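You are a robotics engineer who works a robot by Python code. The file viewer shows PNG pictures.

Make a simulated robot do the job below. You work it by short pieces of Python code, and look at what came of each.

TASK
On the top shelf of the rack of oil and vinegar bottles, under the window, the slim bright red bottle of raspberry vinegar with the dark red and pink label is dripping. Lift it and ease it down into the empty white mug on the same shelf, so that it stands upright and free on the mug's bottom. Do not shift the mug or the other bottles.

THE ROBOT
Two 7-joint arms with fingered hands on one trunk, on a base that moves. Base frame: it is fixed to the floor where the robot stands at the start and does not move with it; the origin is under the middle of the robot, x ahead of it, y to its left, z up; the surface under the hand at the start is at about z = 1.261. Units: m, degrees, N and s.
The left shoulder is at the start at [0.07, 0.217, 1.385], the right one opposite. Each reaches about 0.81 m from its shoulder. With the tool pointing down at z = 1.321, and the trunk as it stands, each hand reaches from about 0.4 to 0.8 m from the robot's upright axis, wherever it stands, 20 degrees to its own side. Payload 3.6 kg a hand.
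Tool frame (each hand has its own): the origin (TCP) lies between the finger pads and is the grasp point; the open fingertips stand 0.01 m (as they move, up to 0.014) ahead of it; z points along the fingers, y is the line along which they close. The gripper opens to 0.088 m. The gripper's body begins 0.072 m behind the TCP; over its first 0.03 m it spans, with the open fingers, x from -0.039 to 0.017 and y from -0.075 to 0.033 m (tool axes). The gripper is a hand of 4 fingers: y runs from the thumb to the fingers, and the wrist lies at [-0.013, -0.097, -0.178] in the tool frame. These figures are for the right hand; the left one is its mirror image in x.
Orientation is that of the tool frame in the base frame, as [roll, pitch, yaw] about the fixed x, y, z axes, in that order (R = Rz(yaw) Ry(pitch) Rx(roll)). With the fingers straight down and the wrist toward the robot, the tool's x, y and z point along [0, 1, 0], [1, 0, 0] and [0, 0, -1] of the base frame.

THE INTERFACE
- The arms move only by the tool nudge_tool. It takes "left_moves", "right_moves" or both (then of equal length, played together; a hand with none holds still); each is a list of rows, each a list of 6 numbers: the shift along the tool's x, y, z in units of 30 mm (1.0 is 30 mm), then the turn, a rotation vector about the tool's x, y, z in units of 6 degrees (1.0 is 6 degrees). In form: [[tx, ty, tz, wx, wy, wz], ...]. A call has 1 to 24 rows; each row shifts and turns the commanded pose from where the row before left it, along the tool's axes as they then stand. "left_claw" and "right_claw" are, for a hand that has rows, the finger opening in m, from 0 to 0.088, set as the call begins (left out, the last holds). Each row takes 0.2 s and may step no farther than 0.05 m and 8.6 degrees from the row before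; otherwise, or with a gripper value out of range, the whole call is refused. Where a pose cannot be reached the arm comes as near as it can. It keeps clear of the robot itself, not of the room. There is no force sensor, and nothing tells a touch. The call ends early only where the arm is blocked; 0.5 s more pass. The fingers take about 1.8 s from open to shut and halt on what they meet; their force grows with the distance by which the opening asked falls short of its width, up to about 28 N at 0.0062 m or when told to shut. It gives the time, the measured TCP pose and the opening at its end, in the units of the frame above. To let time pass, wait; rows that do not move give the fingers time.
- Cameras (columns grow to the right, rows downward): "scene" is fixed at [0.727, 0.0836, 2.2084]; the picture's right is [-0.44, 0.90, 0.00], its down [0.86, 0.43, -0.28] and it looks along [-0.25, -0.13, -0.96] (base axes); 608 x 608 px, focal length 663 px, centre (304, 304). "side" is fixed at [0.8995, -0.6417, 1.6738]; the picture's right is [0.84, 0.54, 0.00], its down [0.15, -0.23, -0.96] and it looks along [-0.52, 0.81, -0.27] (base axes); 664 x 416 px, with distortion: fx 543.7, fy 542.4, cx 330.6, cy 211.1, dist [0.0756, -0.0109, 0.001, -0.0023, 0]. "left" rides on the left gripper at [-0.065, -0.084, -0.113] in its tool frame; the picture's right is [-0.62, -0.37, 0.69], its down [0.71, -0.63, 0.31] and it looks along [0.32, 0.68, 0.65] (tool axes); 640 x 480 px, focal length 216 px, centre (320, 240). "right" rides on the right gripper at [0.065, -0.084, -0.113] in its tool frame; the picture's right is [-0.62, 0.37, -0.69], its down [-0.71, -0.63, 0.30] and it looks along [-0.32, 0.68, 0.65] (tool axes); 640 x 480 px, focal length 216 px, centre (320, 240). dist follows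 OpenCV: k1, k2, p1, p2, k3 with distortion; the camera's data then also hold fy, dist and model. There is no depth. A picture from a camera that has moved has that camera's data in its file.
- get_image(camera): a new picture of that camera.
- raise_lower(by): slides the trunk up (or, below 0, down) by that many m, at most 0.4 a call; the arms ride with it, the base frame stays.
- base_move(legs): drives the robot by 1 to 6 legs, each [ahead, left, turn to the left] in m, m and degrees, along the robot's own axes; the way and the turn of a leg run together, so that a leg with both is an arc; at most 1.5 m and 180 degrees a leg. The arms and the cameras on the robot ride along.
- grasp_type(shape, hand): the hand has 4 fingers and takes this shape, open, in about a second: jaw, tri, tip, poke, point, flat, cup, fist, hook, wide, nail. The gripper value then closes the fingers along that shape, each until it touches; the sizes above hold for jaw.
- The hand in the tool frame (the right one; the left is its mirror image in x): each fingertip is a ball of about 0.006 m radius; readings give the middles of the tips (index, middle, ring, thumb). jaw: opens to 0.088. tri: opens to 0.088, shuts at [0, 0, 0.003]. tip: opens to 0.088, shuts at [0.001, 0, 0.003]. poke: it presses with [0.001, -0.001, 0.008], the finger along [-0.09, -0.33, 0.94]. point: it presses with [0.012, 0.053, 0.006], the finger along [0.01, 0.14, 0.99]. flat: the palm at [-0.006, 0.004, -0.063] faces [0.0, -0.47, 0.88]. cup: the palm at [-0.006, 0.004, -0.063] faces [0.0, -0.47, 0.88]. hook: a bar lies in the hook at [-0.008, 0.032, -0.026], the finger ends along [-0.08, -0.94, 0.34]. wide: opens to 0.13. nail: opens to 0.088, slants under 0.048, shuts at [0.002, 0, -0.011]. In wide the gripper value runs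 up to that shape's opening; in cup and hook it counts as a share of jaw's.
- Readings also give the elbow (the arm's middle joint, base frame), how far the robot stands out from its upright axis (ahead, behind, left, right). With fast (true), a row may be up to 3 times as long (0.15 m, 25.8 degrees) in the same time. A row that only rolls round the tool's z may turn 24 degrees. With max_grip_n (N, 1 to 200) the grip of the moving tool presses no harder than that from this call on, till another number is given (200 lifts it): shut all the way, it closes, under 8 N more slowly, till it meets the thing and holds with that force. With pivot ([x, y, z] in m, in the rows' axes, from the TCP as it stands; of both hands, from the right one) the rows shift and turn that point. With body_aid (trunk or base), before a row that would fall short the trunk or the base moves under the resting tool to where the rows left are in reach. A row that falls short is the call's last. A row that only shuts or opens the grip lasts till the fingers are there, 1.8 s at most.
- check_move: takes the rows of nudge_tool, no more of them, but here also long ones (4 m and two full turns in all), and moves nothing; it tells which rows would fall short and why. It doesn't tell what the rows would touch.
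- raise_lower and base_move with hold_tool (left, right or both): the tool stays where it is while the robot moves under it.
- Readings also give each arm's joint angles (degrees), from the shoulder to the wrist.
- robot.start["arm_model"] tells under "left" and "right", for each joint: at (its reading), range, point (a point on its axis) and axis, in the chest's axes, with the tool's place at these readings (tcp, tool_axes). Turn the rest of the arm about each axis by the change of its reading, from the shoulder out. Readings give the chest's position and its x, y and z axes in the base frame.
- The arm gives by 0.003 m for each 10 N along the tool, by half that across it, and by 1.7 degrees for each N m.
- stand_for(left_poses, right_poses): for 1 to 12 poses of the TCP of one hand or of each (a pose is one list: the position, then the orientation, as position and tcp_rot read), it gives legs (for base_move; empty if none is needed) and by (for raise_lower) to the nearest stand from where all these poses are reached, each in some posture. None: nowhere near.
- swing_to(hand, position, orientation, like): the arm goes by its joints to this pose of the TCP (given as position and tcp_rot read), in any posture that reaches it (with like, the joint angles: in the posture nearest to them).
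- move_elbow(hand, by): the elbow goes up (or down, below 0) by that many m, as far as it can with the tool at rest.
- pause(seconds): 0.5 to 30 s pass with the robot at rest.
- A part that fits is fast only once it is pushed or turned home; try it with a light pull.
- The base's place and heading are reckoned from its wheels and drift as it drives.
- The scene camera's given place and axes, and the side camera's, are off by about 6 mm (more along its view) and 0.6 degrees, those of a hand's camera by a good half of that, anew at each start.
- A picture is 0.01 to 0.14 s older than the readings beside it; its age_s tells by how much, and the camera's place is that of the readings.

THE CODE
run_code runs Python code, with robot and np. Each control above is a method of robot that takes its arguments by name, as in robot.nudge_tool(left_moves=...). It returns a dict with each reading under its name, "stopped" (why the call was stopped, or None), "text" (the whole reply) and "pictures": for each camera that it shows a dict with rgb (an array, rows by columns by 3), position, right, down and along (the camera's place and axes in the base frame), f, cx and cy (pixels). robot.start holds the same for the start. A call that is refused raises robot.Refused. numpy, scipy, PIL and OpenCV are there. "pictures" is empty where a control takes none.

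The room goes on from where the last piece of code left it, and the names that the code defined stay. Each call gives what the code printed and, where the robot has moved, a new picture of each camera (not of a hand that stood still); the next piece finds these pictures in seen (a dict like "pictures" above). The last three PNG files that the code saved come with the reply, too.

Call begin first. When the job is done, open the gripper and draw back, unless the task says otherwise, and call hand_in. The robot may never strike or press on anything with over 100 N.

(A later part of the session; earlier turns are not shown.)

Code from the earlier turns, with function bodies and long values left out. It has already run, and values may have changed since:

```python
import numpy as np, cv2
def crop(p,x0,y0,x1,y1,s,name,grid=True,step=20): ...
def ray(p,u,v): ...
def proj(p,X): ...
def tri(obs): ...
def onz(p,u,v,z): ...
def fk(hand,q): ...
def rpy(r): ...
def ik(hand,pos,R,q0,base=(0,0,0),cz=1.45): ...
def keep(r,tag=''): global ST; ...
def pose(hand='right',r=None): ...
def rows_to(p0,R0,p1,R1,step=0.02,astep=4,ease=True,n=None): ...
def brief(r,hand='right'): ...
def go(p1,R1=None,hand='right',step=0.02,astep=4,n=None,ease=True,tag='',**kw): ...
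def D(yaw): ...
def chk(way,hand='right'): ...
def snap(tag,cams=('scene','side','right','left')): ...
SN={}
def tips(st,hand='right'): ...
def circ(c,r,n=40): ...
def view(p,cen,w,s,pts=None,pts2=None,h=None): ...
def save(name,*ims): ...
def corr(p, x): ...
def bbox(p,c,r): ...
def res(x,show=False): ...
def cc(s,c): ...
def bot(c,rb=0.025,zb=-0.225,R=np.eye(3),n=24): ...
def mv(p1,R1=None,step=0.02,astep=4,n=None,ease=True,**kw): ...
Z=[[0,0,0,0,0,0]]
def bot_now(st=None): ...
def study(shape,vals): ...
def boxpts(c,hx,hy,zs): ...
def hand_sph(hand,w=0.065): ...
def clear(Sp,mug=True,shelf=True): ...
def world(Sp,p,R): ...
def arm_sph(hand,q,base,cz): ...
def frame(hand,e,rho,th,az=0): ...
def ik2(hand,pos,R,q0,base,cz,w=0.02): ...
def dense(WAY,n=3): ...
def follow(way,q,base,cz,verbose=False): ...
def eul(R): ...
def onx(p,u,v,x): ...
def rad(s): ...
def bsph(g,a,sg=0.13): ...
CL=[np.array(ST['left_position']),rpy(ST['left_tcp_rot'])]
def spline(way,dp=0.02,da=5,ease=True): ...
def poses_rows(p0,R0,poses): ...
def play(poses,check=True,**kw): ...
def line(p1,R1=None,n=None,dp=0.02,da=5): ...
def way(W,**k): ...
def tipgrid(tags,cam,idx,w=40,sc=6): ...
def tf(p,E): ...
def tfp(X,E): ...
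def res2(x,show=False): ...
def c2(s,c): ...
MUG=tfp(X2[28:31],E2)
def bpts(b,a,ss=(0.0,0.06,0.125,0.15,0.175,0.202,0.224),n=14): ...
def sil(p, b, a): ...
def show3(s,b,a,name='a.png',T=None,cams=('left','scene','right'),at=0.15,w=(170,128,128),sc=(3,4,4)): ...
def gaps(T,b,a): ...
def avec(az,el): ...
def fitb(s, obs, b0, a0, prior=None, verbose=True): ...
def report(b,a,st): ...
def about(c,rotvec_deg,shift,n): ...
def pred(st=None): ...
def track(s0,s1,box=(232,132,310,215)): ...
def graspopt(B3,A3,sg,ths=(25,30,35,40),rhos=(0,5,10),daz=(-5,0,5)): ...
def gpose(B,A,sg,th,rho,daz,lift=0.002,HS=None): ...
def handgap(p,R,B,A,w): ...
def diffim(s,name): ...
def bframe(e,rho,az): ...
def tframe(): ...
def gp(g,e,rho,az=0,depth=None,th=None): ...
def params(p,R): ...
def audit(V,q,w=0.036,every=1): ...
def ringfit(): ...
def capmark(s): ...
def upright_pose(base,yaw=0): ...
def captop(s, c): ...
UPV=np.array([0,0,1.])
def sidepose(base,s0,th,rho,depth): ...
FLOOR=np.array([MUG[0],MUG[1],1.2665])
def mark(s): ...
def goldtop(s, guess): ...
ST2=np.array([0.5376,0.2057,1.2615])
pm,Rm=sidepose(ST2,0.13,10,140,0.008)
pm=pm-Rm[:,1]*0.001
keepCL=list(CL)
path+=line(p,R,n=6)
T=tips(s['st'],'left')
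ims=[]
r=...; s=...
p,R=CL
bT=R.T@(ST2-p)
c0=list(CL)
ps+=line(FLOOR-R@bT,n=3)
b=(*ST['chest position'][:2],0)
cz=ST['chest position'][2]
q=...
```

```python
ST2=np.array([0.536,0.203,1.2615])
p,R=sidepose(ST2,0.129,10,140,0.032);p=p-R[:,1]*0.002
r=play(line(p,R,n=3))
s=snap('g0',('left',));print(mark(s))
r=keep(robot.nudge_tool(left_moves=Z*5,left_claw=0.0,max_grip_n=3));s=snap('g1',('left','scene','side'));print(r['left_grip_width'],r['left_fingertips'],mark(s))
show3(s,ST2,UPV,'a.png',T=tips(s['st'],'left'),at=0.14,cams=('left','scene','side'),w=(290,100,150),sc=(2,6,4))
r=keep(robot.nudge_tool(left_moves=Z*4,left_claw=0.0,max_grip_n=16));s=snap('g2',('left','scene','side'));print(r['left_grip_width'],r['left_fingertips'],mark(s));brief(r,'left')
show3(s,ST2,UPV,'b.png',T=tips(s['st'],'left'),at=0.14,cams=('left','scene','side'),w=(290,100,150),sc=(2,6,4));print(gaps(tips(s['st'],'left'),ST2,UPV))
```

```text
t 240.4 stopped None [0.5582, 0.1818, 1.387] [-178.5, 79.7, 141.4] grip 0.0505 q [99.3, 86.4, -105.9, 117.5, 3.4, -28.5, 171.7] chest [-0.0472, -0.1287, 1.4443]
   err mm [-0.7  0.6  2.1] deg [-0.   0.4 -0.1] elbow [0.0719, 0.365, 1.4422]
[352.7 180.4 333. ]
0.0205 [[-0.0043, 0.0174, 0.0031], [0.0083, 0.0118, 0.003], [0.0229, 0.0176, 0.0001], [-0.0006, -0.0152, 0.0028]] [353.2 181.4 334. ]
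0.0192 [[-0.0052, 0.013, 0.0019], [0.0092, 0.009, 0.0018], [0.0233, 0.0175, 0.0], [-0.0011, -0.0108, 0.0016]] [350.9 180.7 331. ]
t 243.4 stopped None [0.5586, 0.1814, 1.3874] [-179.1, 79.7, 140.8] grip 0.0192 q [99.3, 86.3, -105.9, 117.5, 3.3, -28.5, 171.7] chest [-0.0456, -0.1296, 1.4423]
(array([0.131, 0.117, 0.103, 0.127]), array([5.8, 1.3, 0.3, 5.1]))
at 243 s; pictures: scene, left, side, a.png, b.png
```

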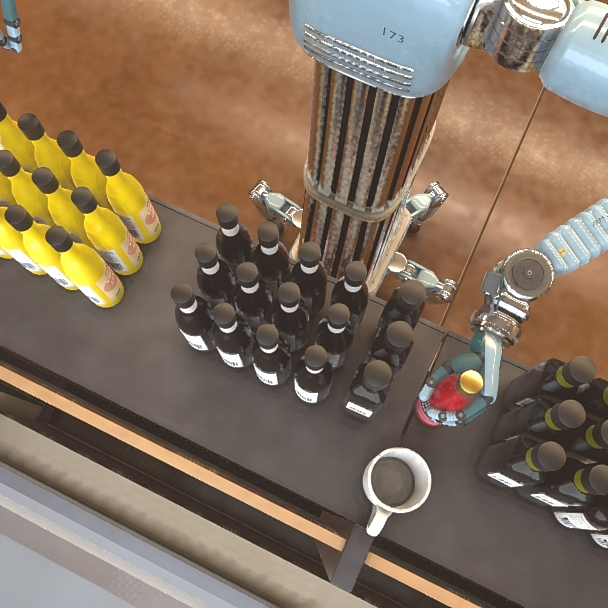

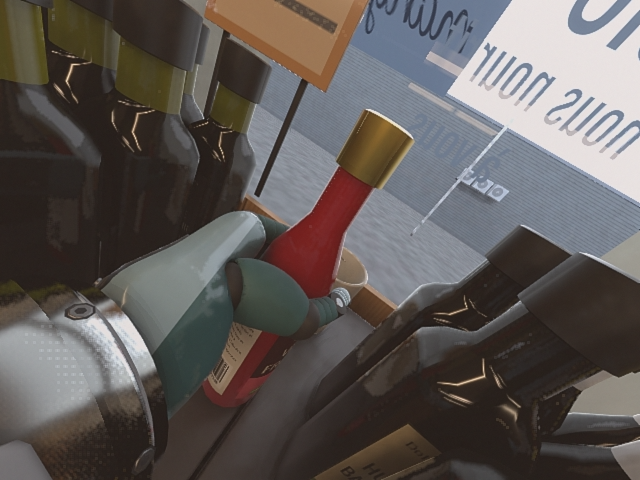

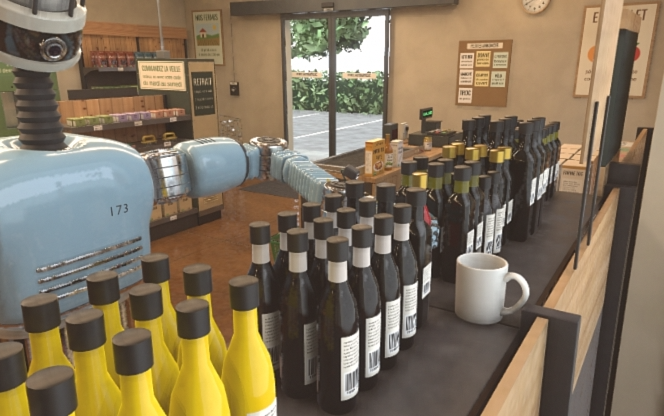

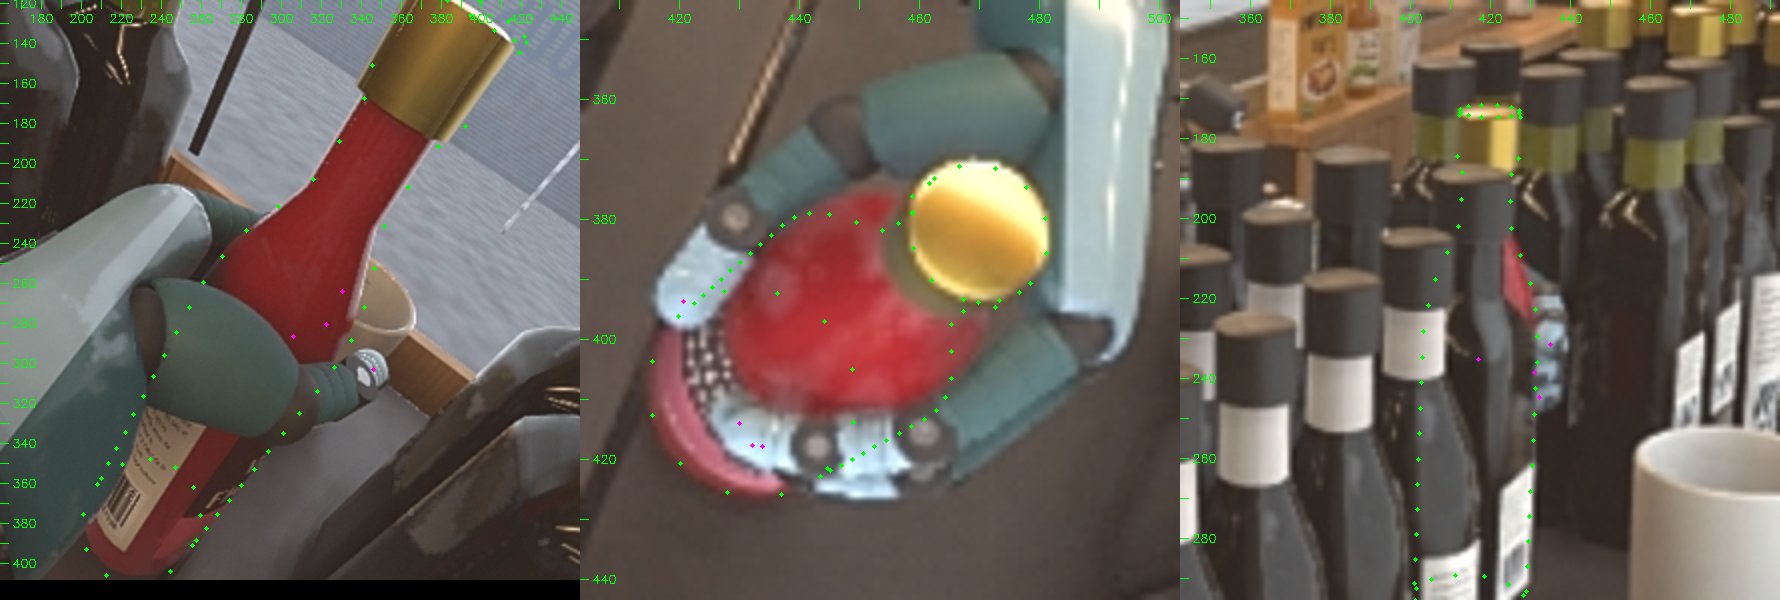

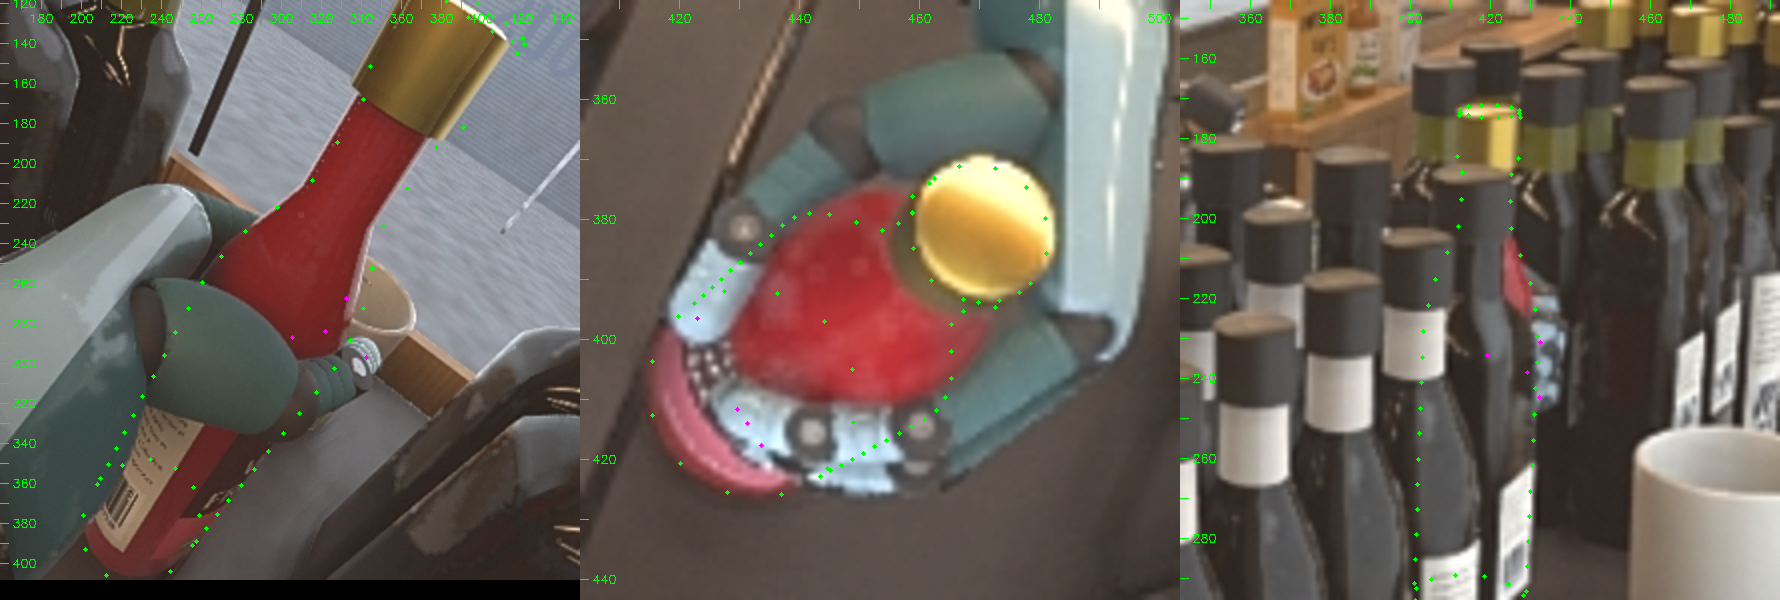

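```python
m0=mark(SN['g2']);DOWN=(CL[0].copy(),CL[1].copy())
p,R=pose('left');bT=CL[1].T@(ST2-CL[0]-[0,0,0.002]);aT=CL[1].T@UPV
r=play(line(CL[0]+[0,0,0.012],n=4));ims=[view(SN['g2']['left'],(310,260),230,2,h=310)]
for i in range(4):
    s=snap('h%d'%i,('left',));m=mark(s);print(s['st']['time_s'],s['st']['left_position'],s['st']['left_grip_width'],s['st']['left_fingertips'],m)
    if i in(0,3):ims.append(view(s['left'],(310,260),230,2,h=310))
    if i<3:r=keep(robot.pause(seconds=1.0))
save('a.png',*ims)
s=snap('h4',('left','side','scene'));b_,a_=pred();show3(s,b_,a_,'b.png',T=tips(s['st'],'left'),at=0.14,cams=('left','scene','side'),w=(290,100,150),sc=(2,6,4))
```

```text
t 244.7 stopped None [0.5583, 0.1817, 1.3996] [-178.6, 80.0, 141.3] grip 0.0191 q [100.2, 86.5, -104.9, 117.8, 7.2, -28.7, 168.4] chest [-0.0462, -0.1283, 1.4428]
   err mm [-0.6  0.5  2.7] deg [-0.2  0.2 -0.1] elbow [0.0688, 0.3652, 1.4416]
244.7 [0.5583, 0.1817, 1.3996] 0.0191 [[-0.0049, 0.0121, 0.0016], [0.0092, 0.009, 0.0018], [0.0233, 0.0175, 0.0], [0.0, -0.0101, 0.0012]] [350.4 182.7 330. ]
245.7 [0.5587, 0.1819, 1.3996] 0.0186 [[-0.005, 0.0122, 0.0006], [0.0092, 0.009, 0.0018], [0.023, 0.0165, -0.0002], [0.0, -0.012, 0.0005]] [350.7 182.8 330. ]
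246.7 [0.5582, 0.1818, 1.3998] 0.0186 [[-0.005, 0.0122, 0.0006], [0.0092, 0.009, 0.0018], [0.023, 0.0165, -0.0002], [0.0, -0.012, 0.0005]] [350.6 182.9 330. ]
247.7 [0.5585, 0.182, 1.3996] 0.0185 [[-0.0038, 0.0123, 0.0008], [0.0092, 0.009, 0.0018], [0.0229, 0.0159, -0.0016], [0.0, -0.012, 0.0005]] [351.5 183.1 330. ]
at 248 s; pictures: scene, left, side, a.png, b.png
```

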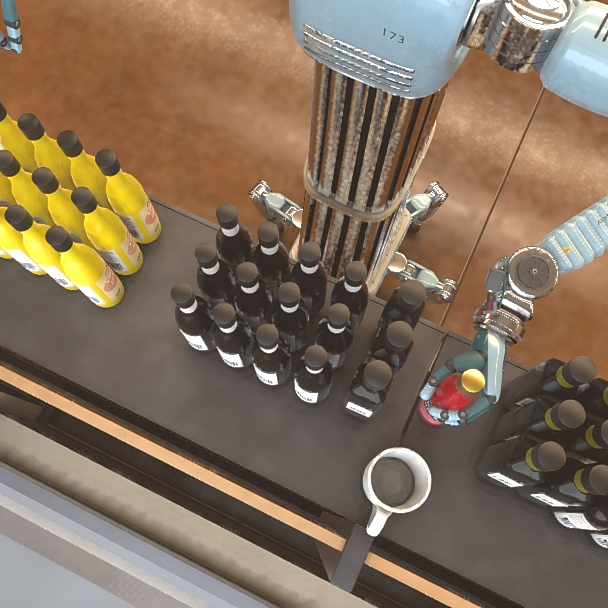

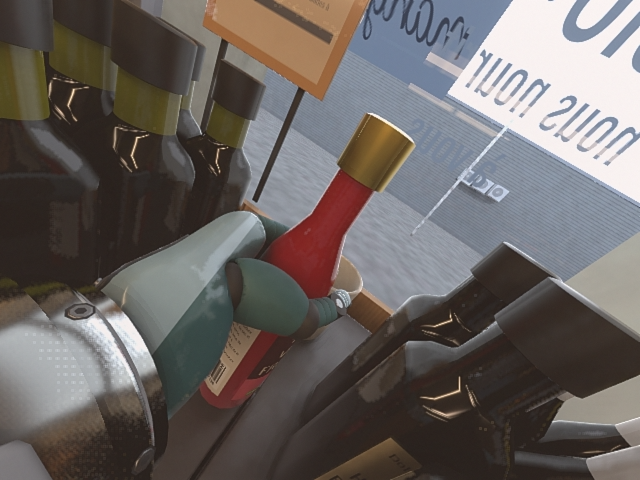

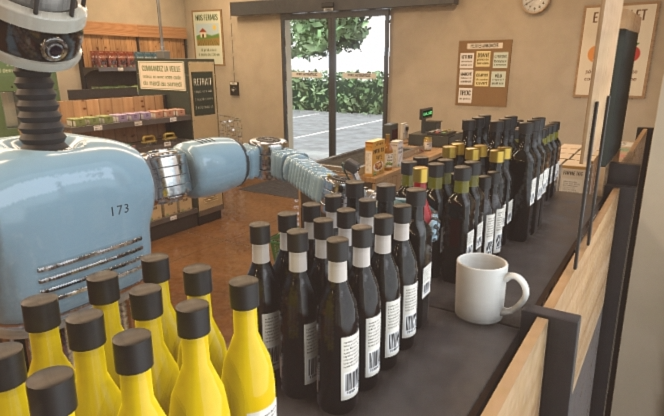

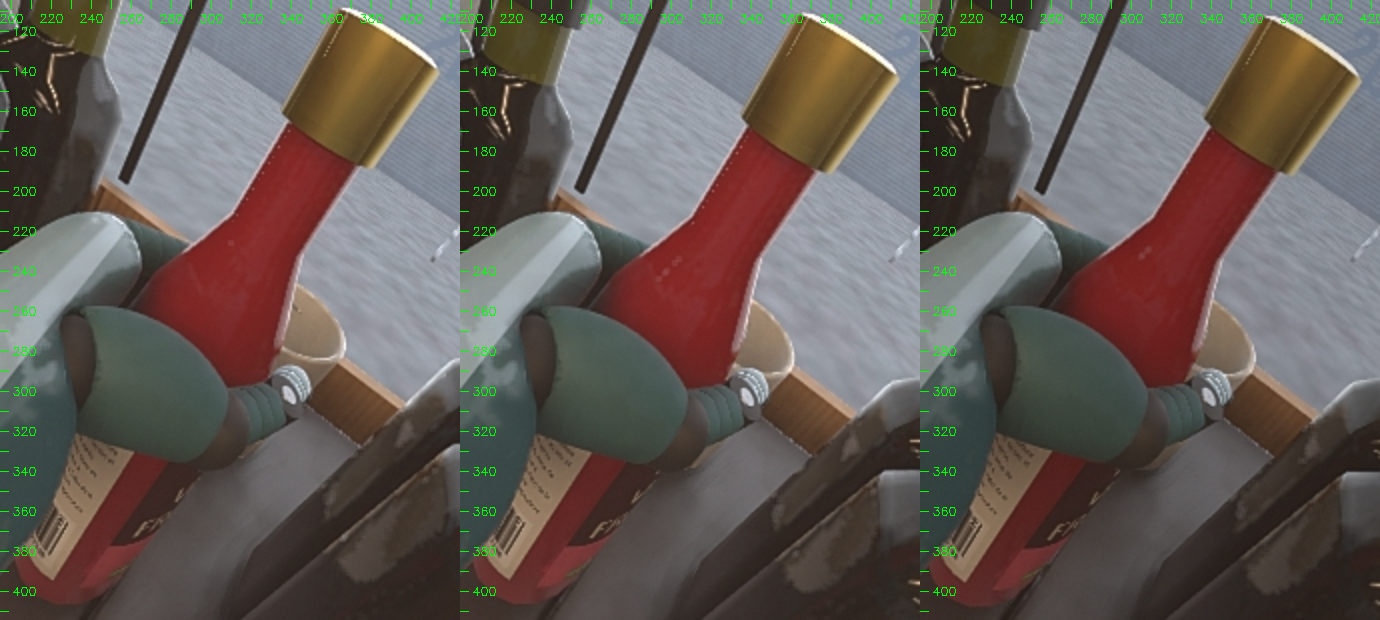

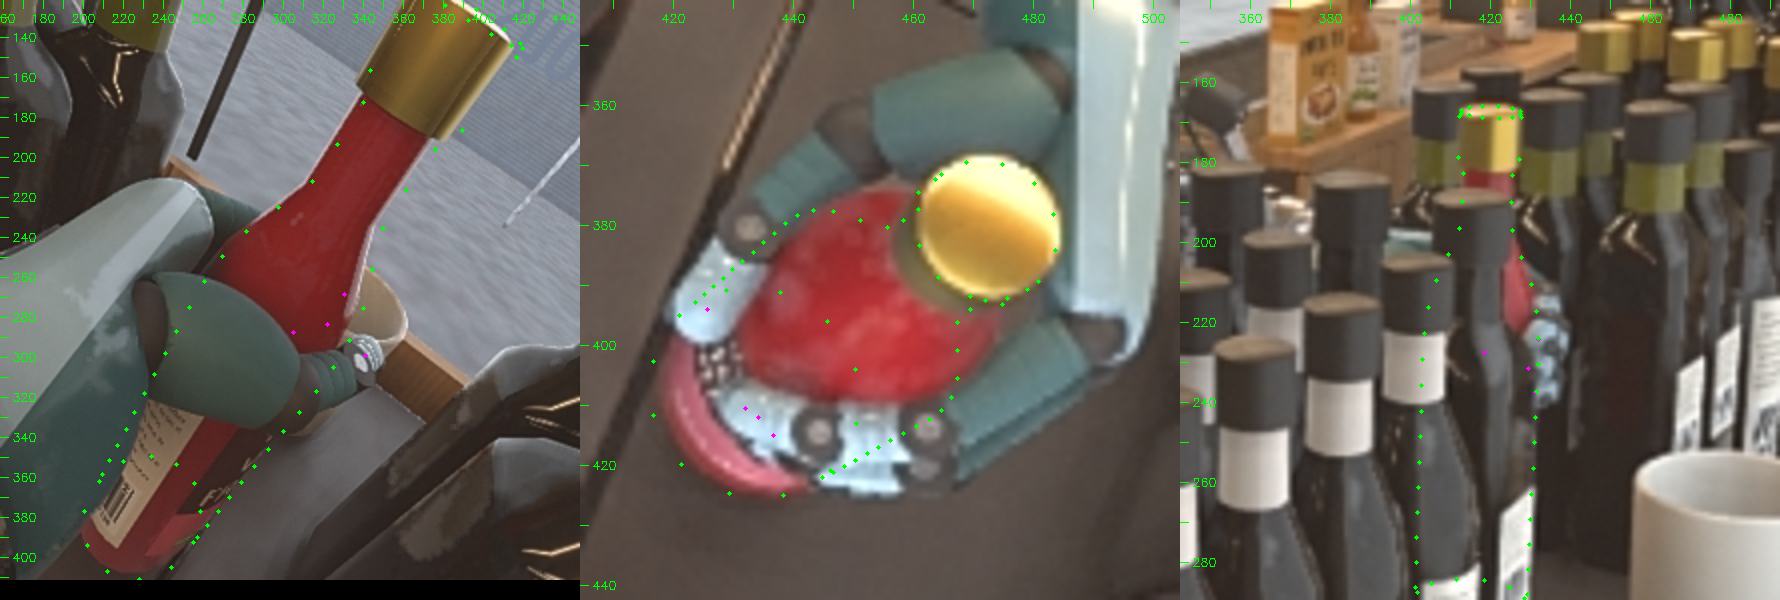

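```python
b_,a_=pred();print(b_)
p1=CL[0]+[0,0,1.383-b_[2]];path=line(p1,n=8);c0=list(CL);CL[0]=p1
p2=np.array([MUG[0],MUG[1]-0.0015,1.380])-CL[1]@bT;path+=line(p2,n=9);CL[0],CL[1]=c0
r=play(path+[path[-1]])
s=snap('m1',('left','side','scene'));print(mark(s),r['left_fingertips']);b_,a_=pred();print(b_)
mp=circ(MUG,0.040)
def showm(s,b,a,name='a.png'):
    ps,pd,pl=c2(s,'scene'),c2(s,'side'),c2(s,'left')
    i1=view(ps,(408,480),100,7,mp,sil(ps,b,a));i2=view(pd,(487,proj(pd,b+a*0.09)[0][1]),88,4,mp,sil(pd,b,a),h=175);i3=view(pl,(300,280),250,2,mp,sil(pl,b,a),h=350)
    save(name,i1,i2,i3)
showm(s,b_,a_)
save('b.png',view(s['side'],(488,165),70,6,h=110),view(s['side'],(484,250),70,6,h=110),view(s['scene'],(410,480),82,8,h=82)[:656].repeat(1,0) if False else np.pad(view(s['scene'],(410,480),82,8),((0,4),(0,0),(0,0))))
```

```text
[0.536  0.203  1.2715]
t 252.4 stopped None [0.6778, 0.1681, 1.5066] [-179.5, 79.7, 140.4] grip 0.0182 q [105.6, 61.6, -97.4, 87.0, 40.1, -27.2, 141.1] chest [-0.0451, -0.1275, 1.4461]
   err mm [0.1 1.  1.2] deg [ 0.1  0.3 -0.1] elbow [0.1774, 0.3189, 1.4857]
[350.2 183.9 327. ] [[-0.0048, 0.0091, 0.0005], [0.0092, 0.009, 0.0018], [0.0232, 0.0144, -0.0011], [0.0, -0.0111, 0.0002]]
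[0.6548118  0.18886956 1.38      ]
at 252 s; pictures: scene, left, side, a.png, b.png
```

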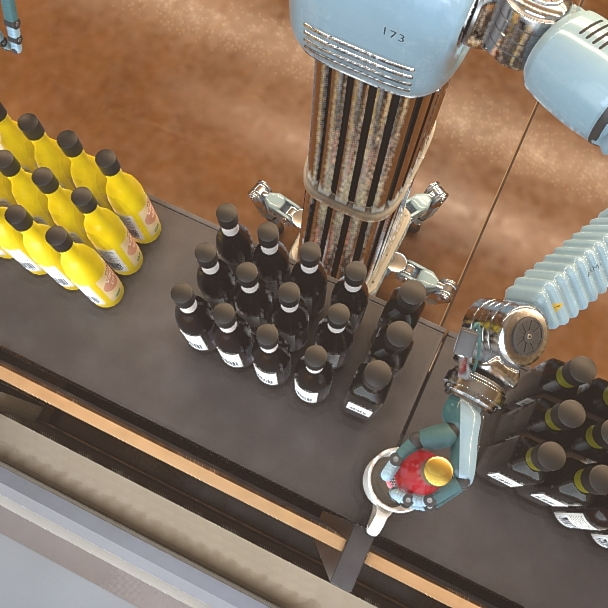

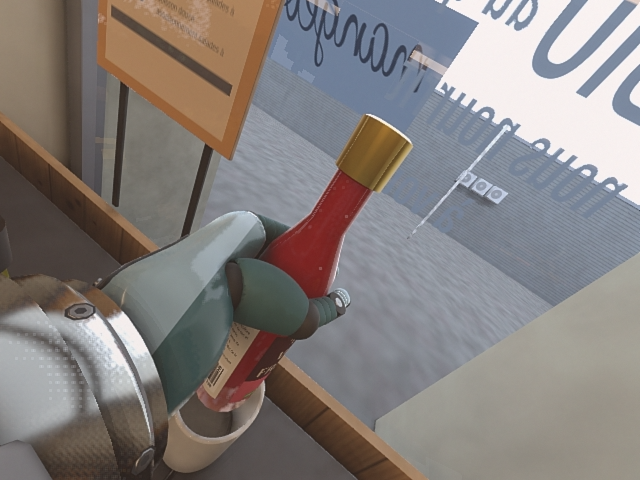

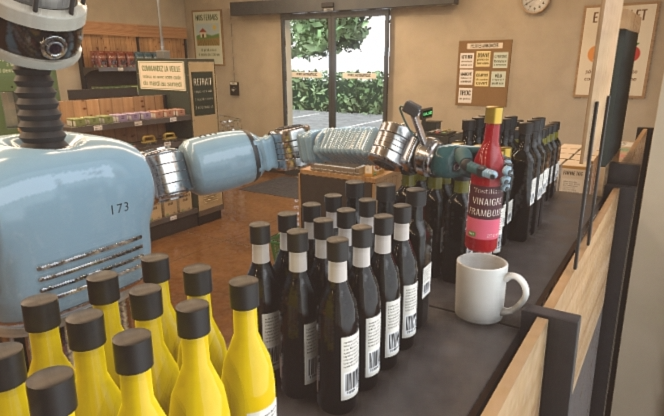

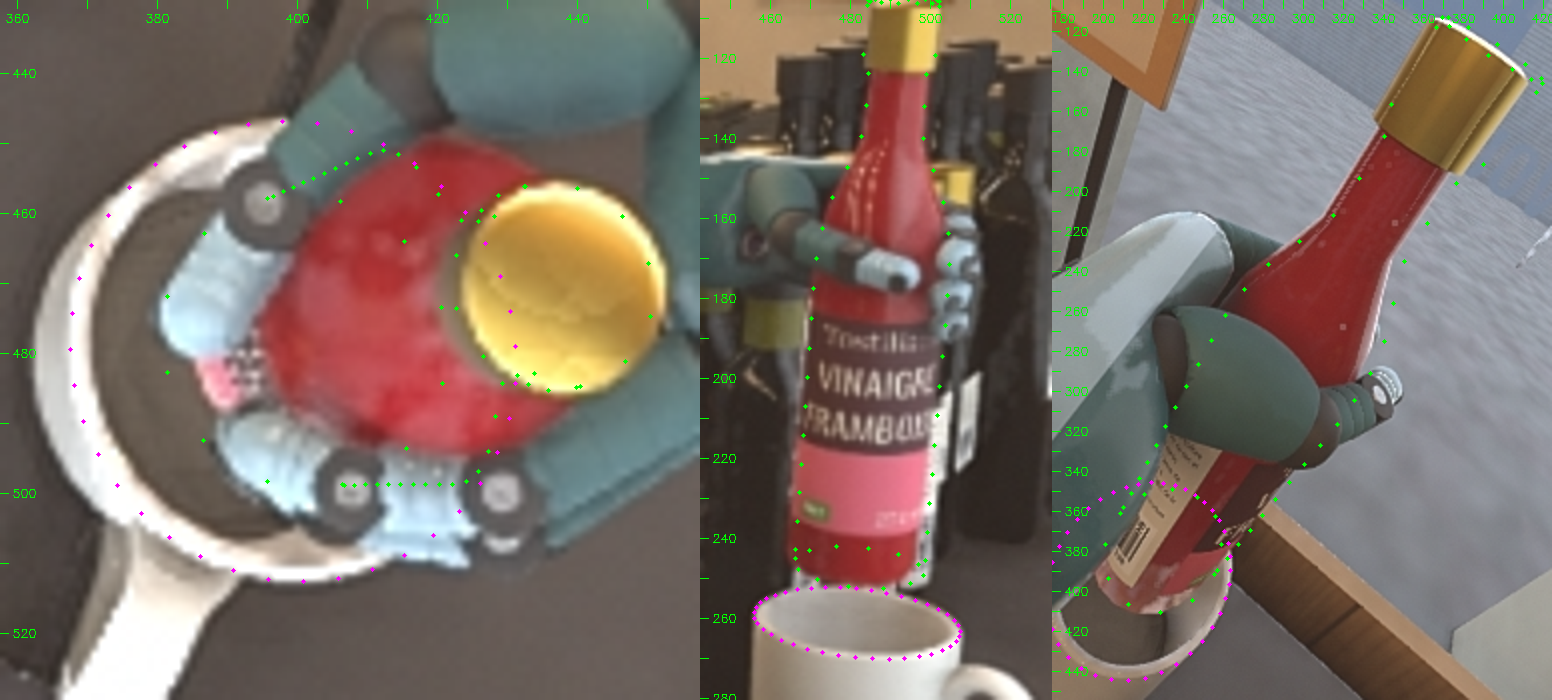

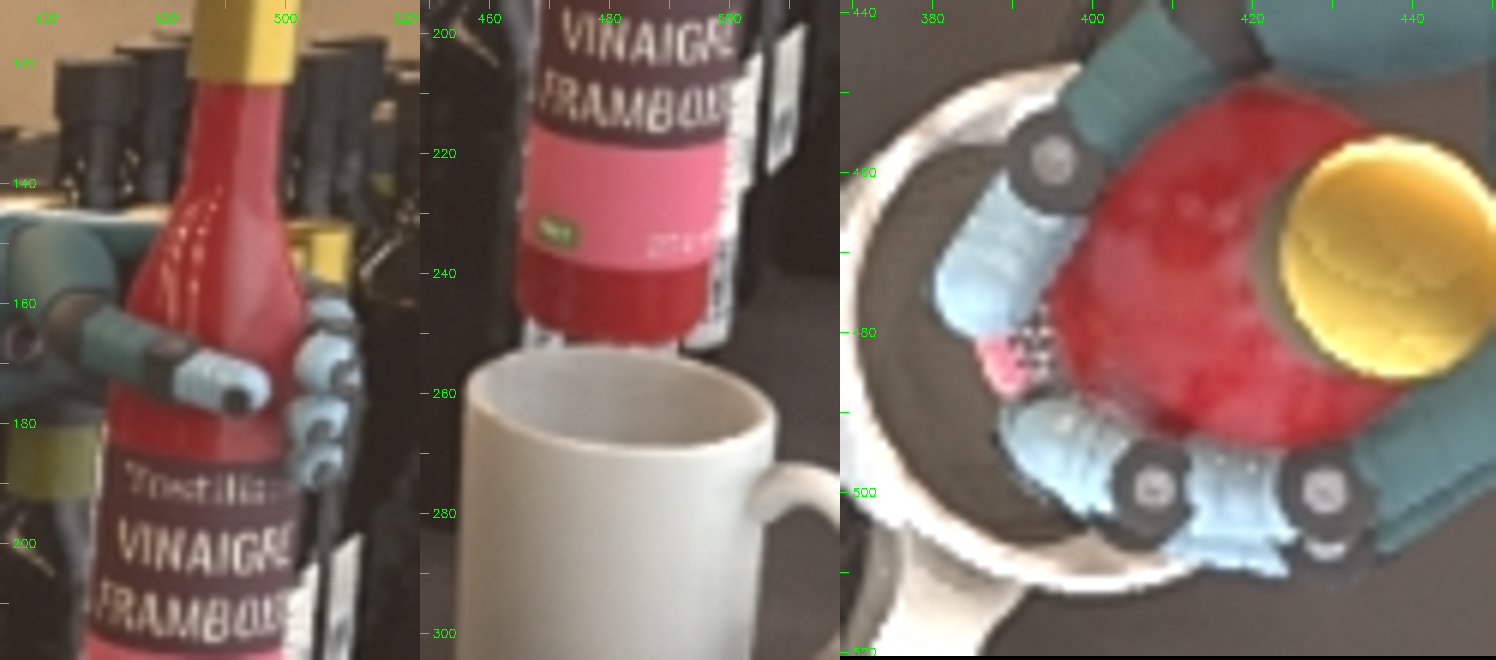

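```python
print(CL, pred(), MUG, FLOOR)
```

```text
[array([0.67766723, 0.16708076, 1.50544326]), array([[-1.33022222e-01,  6.42787610e-01,  7.54406507e-01],
       [ 1.11618897e-01,  7.66044443e-01, -6.33022222e-01],
       [-9.84807753e-01,  2.77555756e-17, -1.73648178e-01]])] (array([0.6548118 , 0.18886956, 1.38      ]), array([ 1.68798364e-17, -2.49959446e-18,  1.00000000e+00])) [0.6548118  0.19036956 1.35587453] [0.6548118  0.19036956 1.2665    ]
at 252 s; pictures: none, as the robot has not moved
```

```python
b,a=pred()
r=play(line(CL[0]+np.array([0.0,0.0,1.348-b[2]]),dp=0.008))
s=snap('m2',cams=('scene','side','left'))
b,a=pred(s['st'] if 'left_position' in s['st'] else None)
print(b,a,mark(s))
showm(s,b,a,'a.png')
```

```text
t 253.9 stopped None [0.6767, 0.1666, 1.4743] [-179.5, 79.7, 140.4] grip 0.0182 q [100.1, 62.5, -95.2, 88.5, 32.1, -26.2, 147.1] chest [-0.045, -0.1276, 1.4461]
   err mm [-1.  -0.5  0.9] deg [ 0.1  0.3 -0.1] elbow [0.1751, 0.3224, 1.4704]
[0.65325217 0.18869809 1.34902028] [ 0.00500531 -0.00217408  0.99998511] [350.3 183.6 327. ]
at 254 s; pictures: scene, left, side, a.png
```

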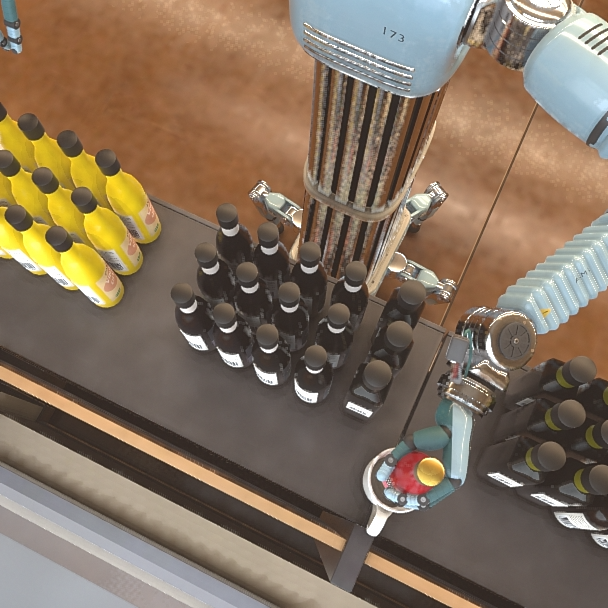

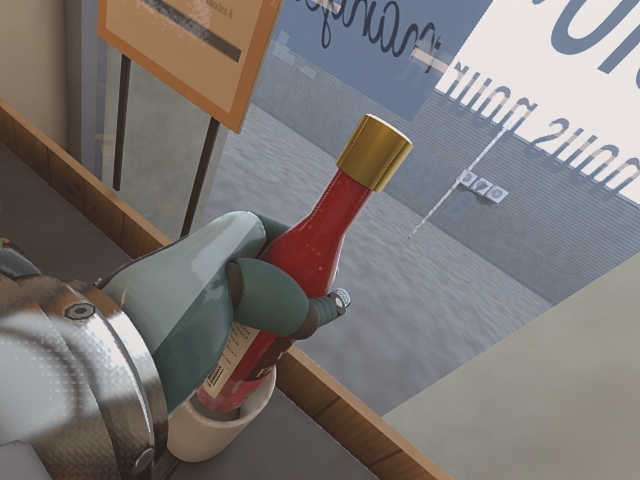

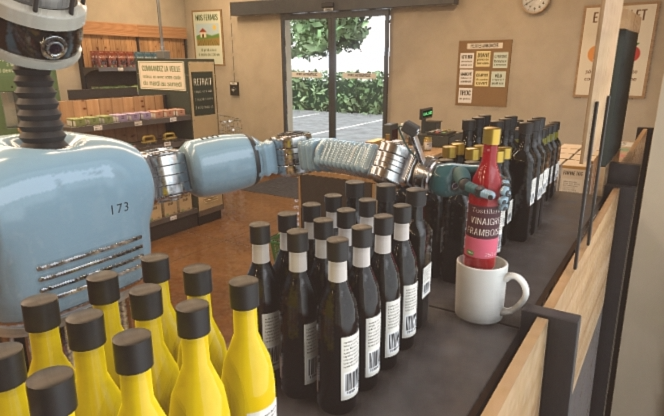

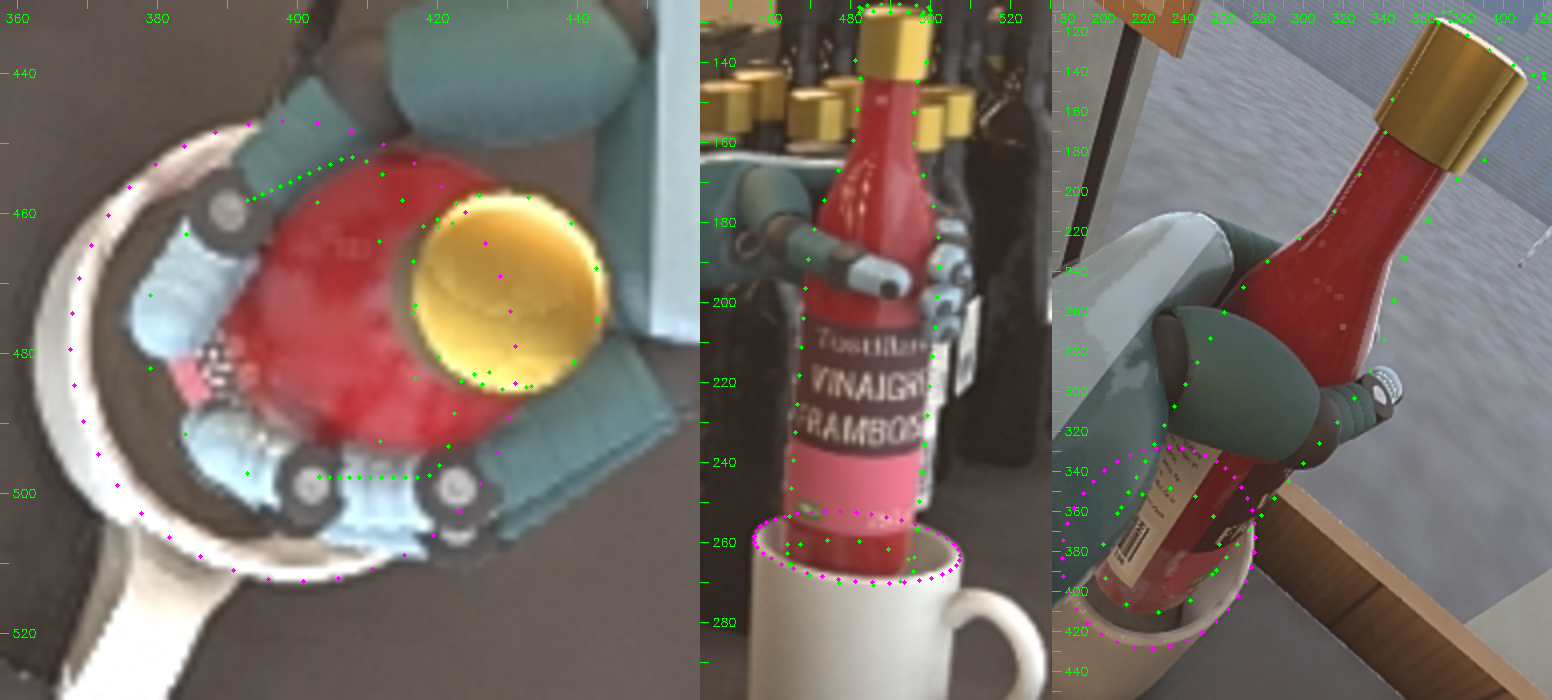

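```python
b,a=pred()
r=play(line(CL[0]+np.array([0.003,0.001,0.0]),n=2))
r=play(line(CL[0]+np.array([0.0,0.0,1.292-b[2]]),dp=0.008))
s=snap('m3',cams=('scene','side','left'))
b,a=pred(s['st'] if 'left_position' in s['st'] else None)
print(b,a,mark(s))
showm(s,b,a,'a.png')
diffim(s,'b.png')
```

```text
t 254.6 stopped None [0.6812, 0.1683, 1.4758] [-179.5, 79.7, 140.4] grip 0.0183 q [100.1, 62.0, -95.2, 87.3, 32.6, -25.7, 146.6] chest [-0.0448, -0.1276, 1.4461]
   err mm [0.5 0.2 2.4] deg [ 0.1  0.3 -0.1] elbow [0.1799, 0.3207, 1.4722]
t 257.3 stopped None [0.6788, 0.1674, 1.4183] [-179.5, 79.7, 140.4] grip 0.0178 q [88.6, 62.7, -89.1, 88.4, 18.8, -24.3, 156.1] chest [-0.0457, -0.1277, 1.4451]
   err mm [-1.9 -0.7  0.9] deg [ 0.1  0.3 -0.1] elbow [0.1753, 0.3201, 1.4415]
[0.65535217 0.18949809 1.29302028] [ 0.00500531 -0.00217408  0.99998511] [349.4 186.1 326. ]
at 257 s; pictures: scene, left, side, a.png, b.png
```

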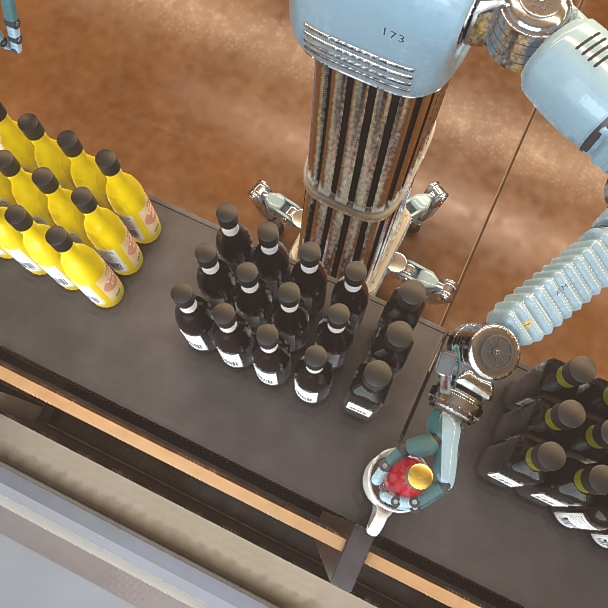

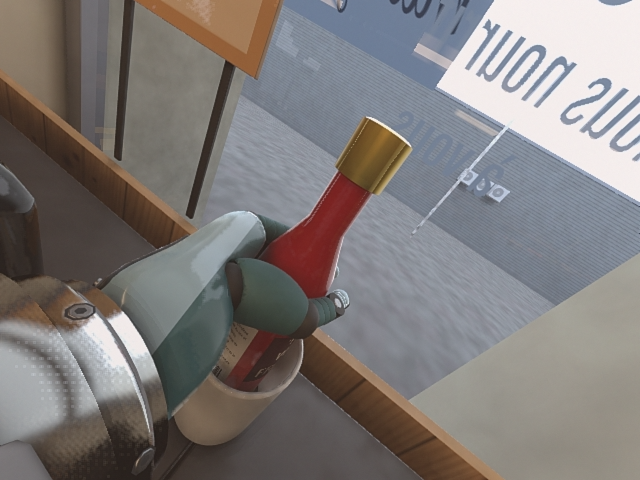

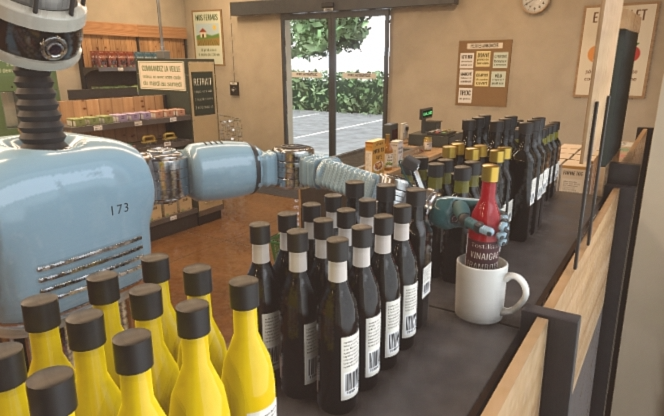

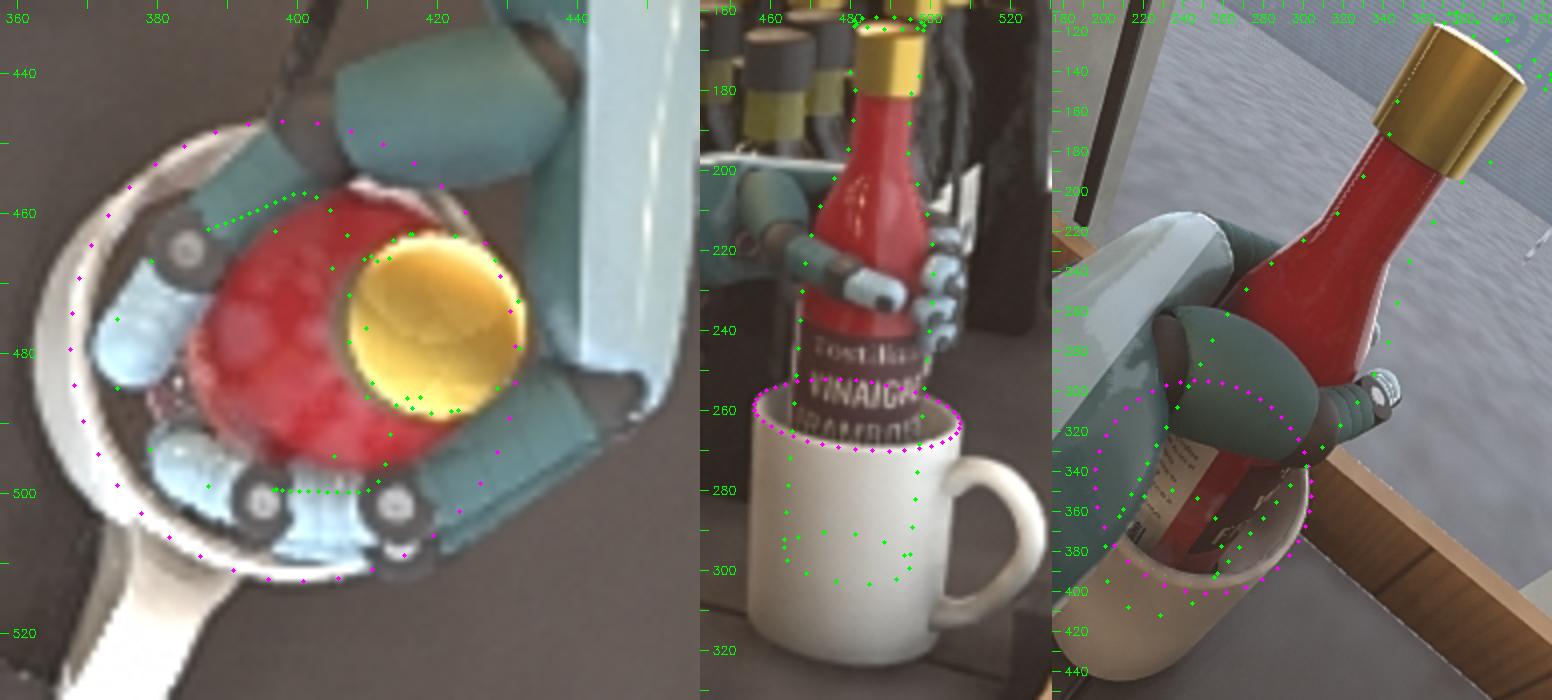

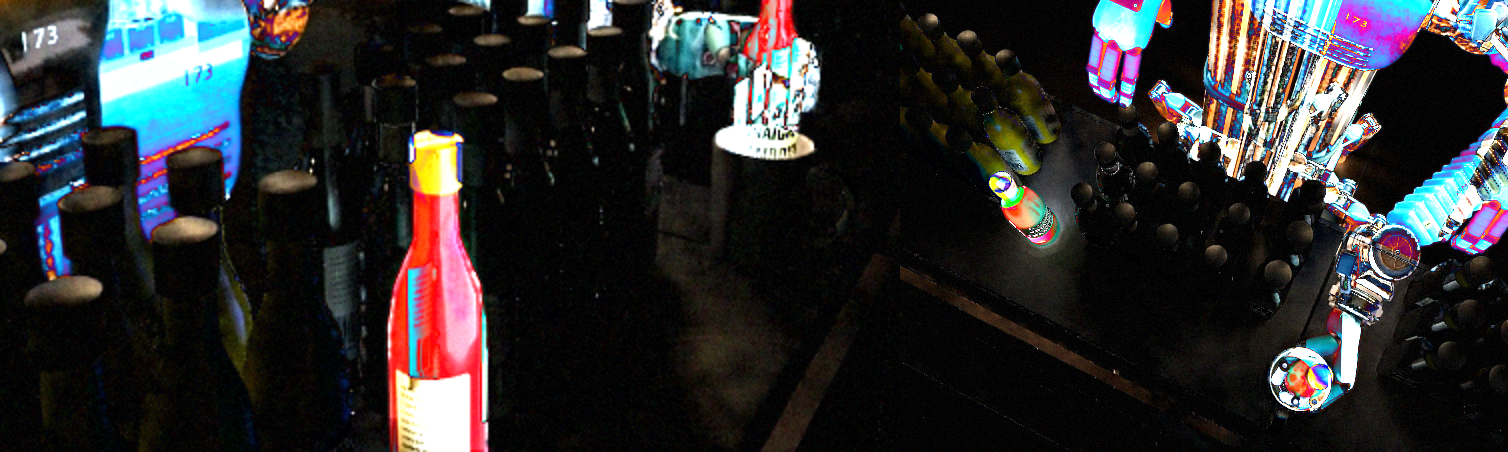

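```python
def captop(s):
    im=np.asarray(s['side']['rgb']).astype(float)
    y=(im[150:215,484:496,0]+im[150:215,484:496,1])/2
    col=y.mean(1)
    k=np.where(col>170)[0]
    if len(k)==0: return None
    k=k[0]; 
    return round(150+k-1+(170-col[k-1])/(col[k]-col[k-1]),2)
print('before',captop(SN['m3']))
b,a=pred()
r=play(line(CL[0]+np.array([0.0,0.0,1.274-b[2]]),dp=0.005))
s=snap('m4',cams=('scene','side','left'))
b,a=pred(s['st'])
print(b,a,mark(s),captop(s))
showm(s,b,a,'a.png')
```

```text
before 163.87
t 258.9 stopped None [0.6805, 0.1675, 1.402] [-179.5, 79.7, 140.4] grip 0.0179 q [80.8, 62.3, -81.3, 88.2, 17.0, -24.4, 154.2] chest [-0.0452, -0.1277, 1.4412]
   err mm [-0.2 -0.6  2.6] deg [ 0.1  0.3 -0.1] elbow [0.1773, 0.3215, 1.4207]
[0.65705217 0.18959809 1.27672028] [ 0.00500531 -0.00217408  0.99998511] [349.2 185.4 325. ] 174.98
at 259 s; pictures: scene, left, side, a.png
```

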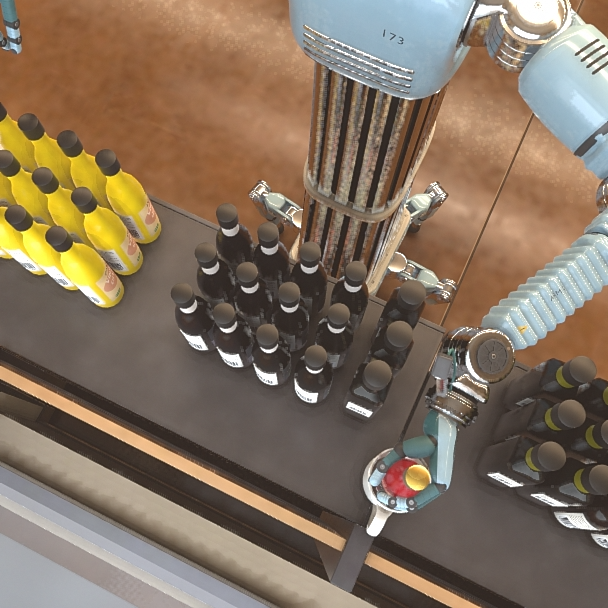

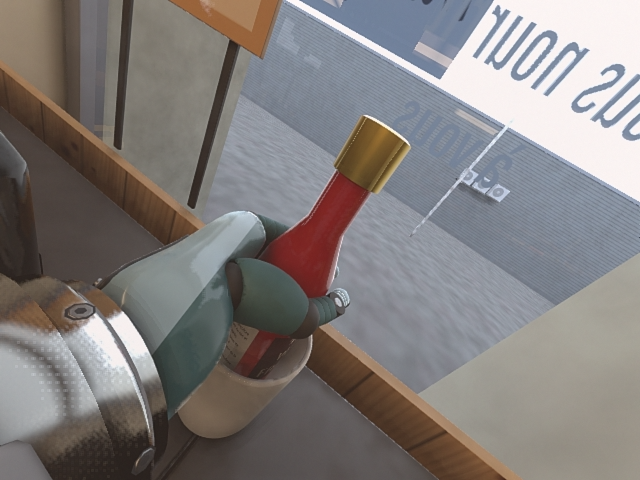

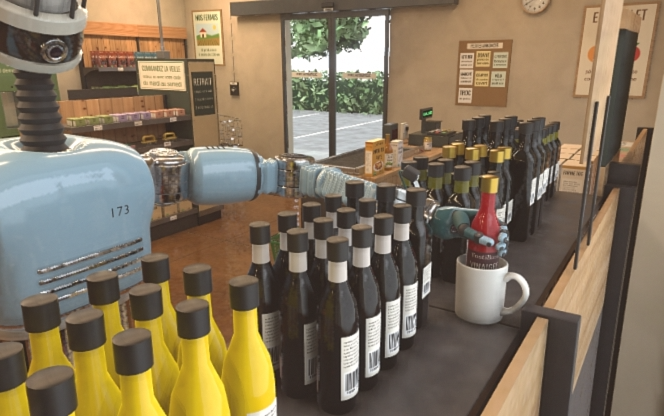

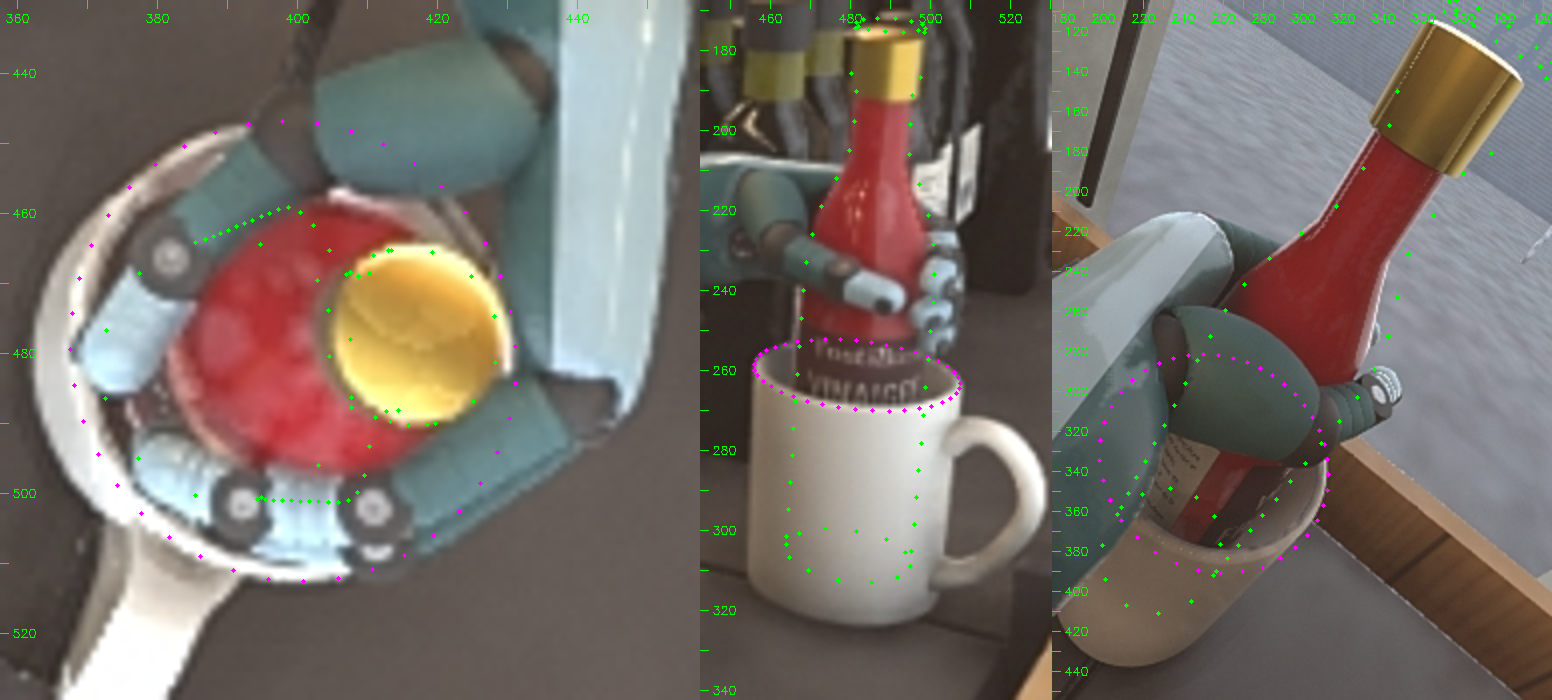

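```python
prev=captop(SN['m4']);log=[]
for i in range(4):
    r=play(line(CL[0]+np.array([0.0,0.0,-0.002]),n=2),check=False)
    s=snap('m5',cams=('side','left'))
    b,a=pred(s['st']);c=captop(s)
    print(i,b.round(4),mark(s),c,round(c-prev,2));
    d=c-prev;prev=c
    if d<0.5: break
s=snap('m5',cams=('scene','side','left'))
showm(s,b,a,'a.png')
```

```text
t 259.8 stopped None [0.6795, 0.1672, 1.3984] [-179.5, 79.7, 140.4] grip 0.0178 q [80.4, 62.5, -81.1, 88.3, 16.5, -24.4, 154.6] chest [-0.0453, -0.1277, 1.4412]
   err mm [-1.2 -0.9  1. ] deg [ 0.1  0.3 -0.1] elbow [0.1756, 0.3229, 1.4199]
0 [0.6561 0.1893 1.2731] [348.9 184.8 325. ] 175.88 0.9
t 260.6 stopped None [0.6803, 0.1686, 1.3984] [-179.5, 79.7, 140.4] grip 0.0168 q [80.1, 62.3, -80.9, 88.1, 16.1, -24.3, 154.8] chest [-0.0454, -0.1277, 1.4412]
   err mm [-0.4  0.5  3. ] deg [ 0.1  0.3 -0.1] elbow [0.1779, 0.3233, 1.4174]
1 [0.6569 0.1907 1.2731] [349.5 185.9 326. ] 177.45 1.57
t 261.5 stopped None [0.6784, 0.1673, 1.397] [179.9, 79.7, 139.8] grip 0.0163 q [79.7, 62.4, -80.6, 88.2, 15.5, -24.2, 155.0] chest [-0.0463, -0.1283, 1.4415]
   err mm [-2.3 -0.8  3.6] deg [ 0.2  0.2 -0.1] elbow [0.1788, 0.3192, 1.4157]
2 [0.6551 0.1896 1.2717] [348.7 185.7 325. ] 177.75 0.3
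at 261 s; pictures: scene, left, side, a.png
```

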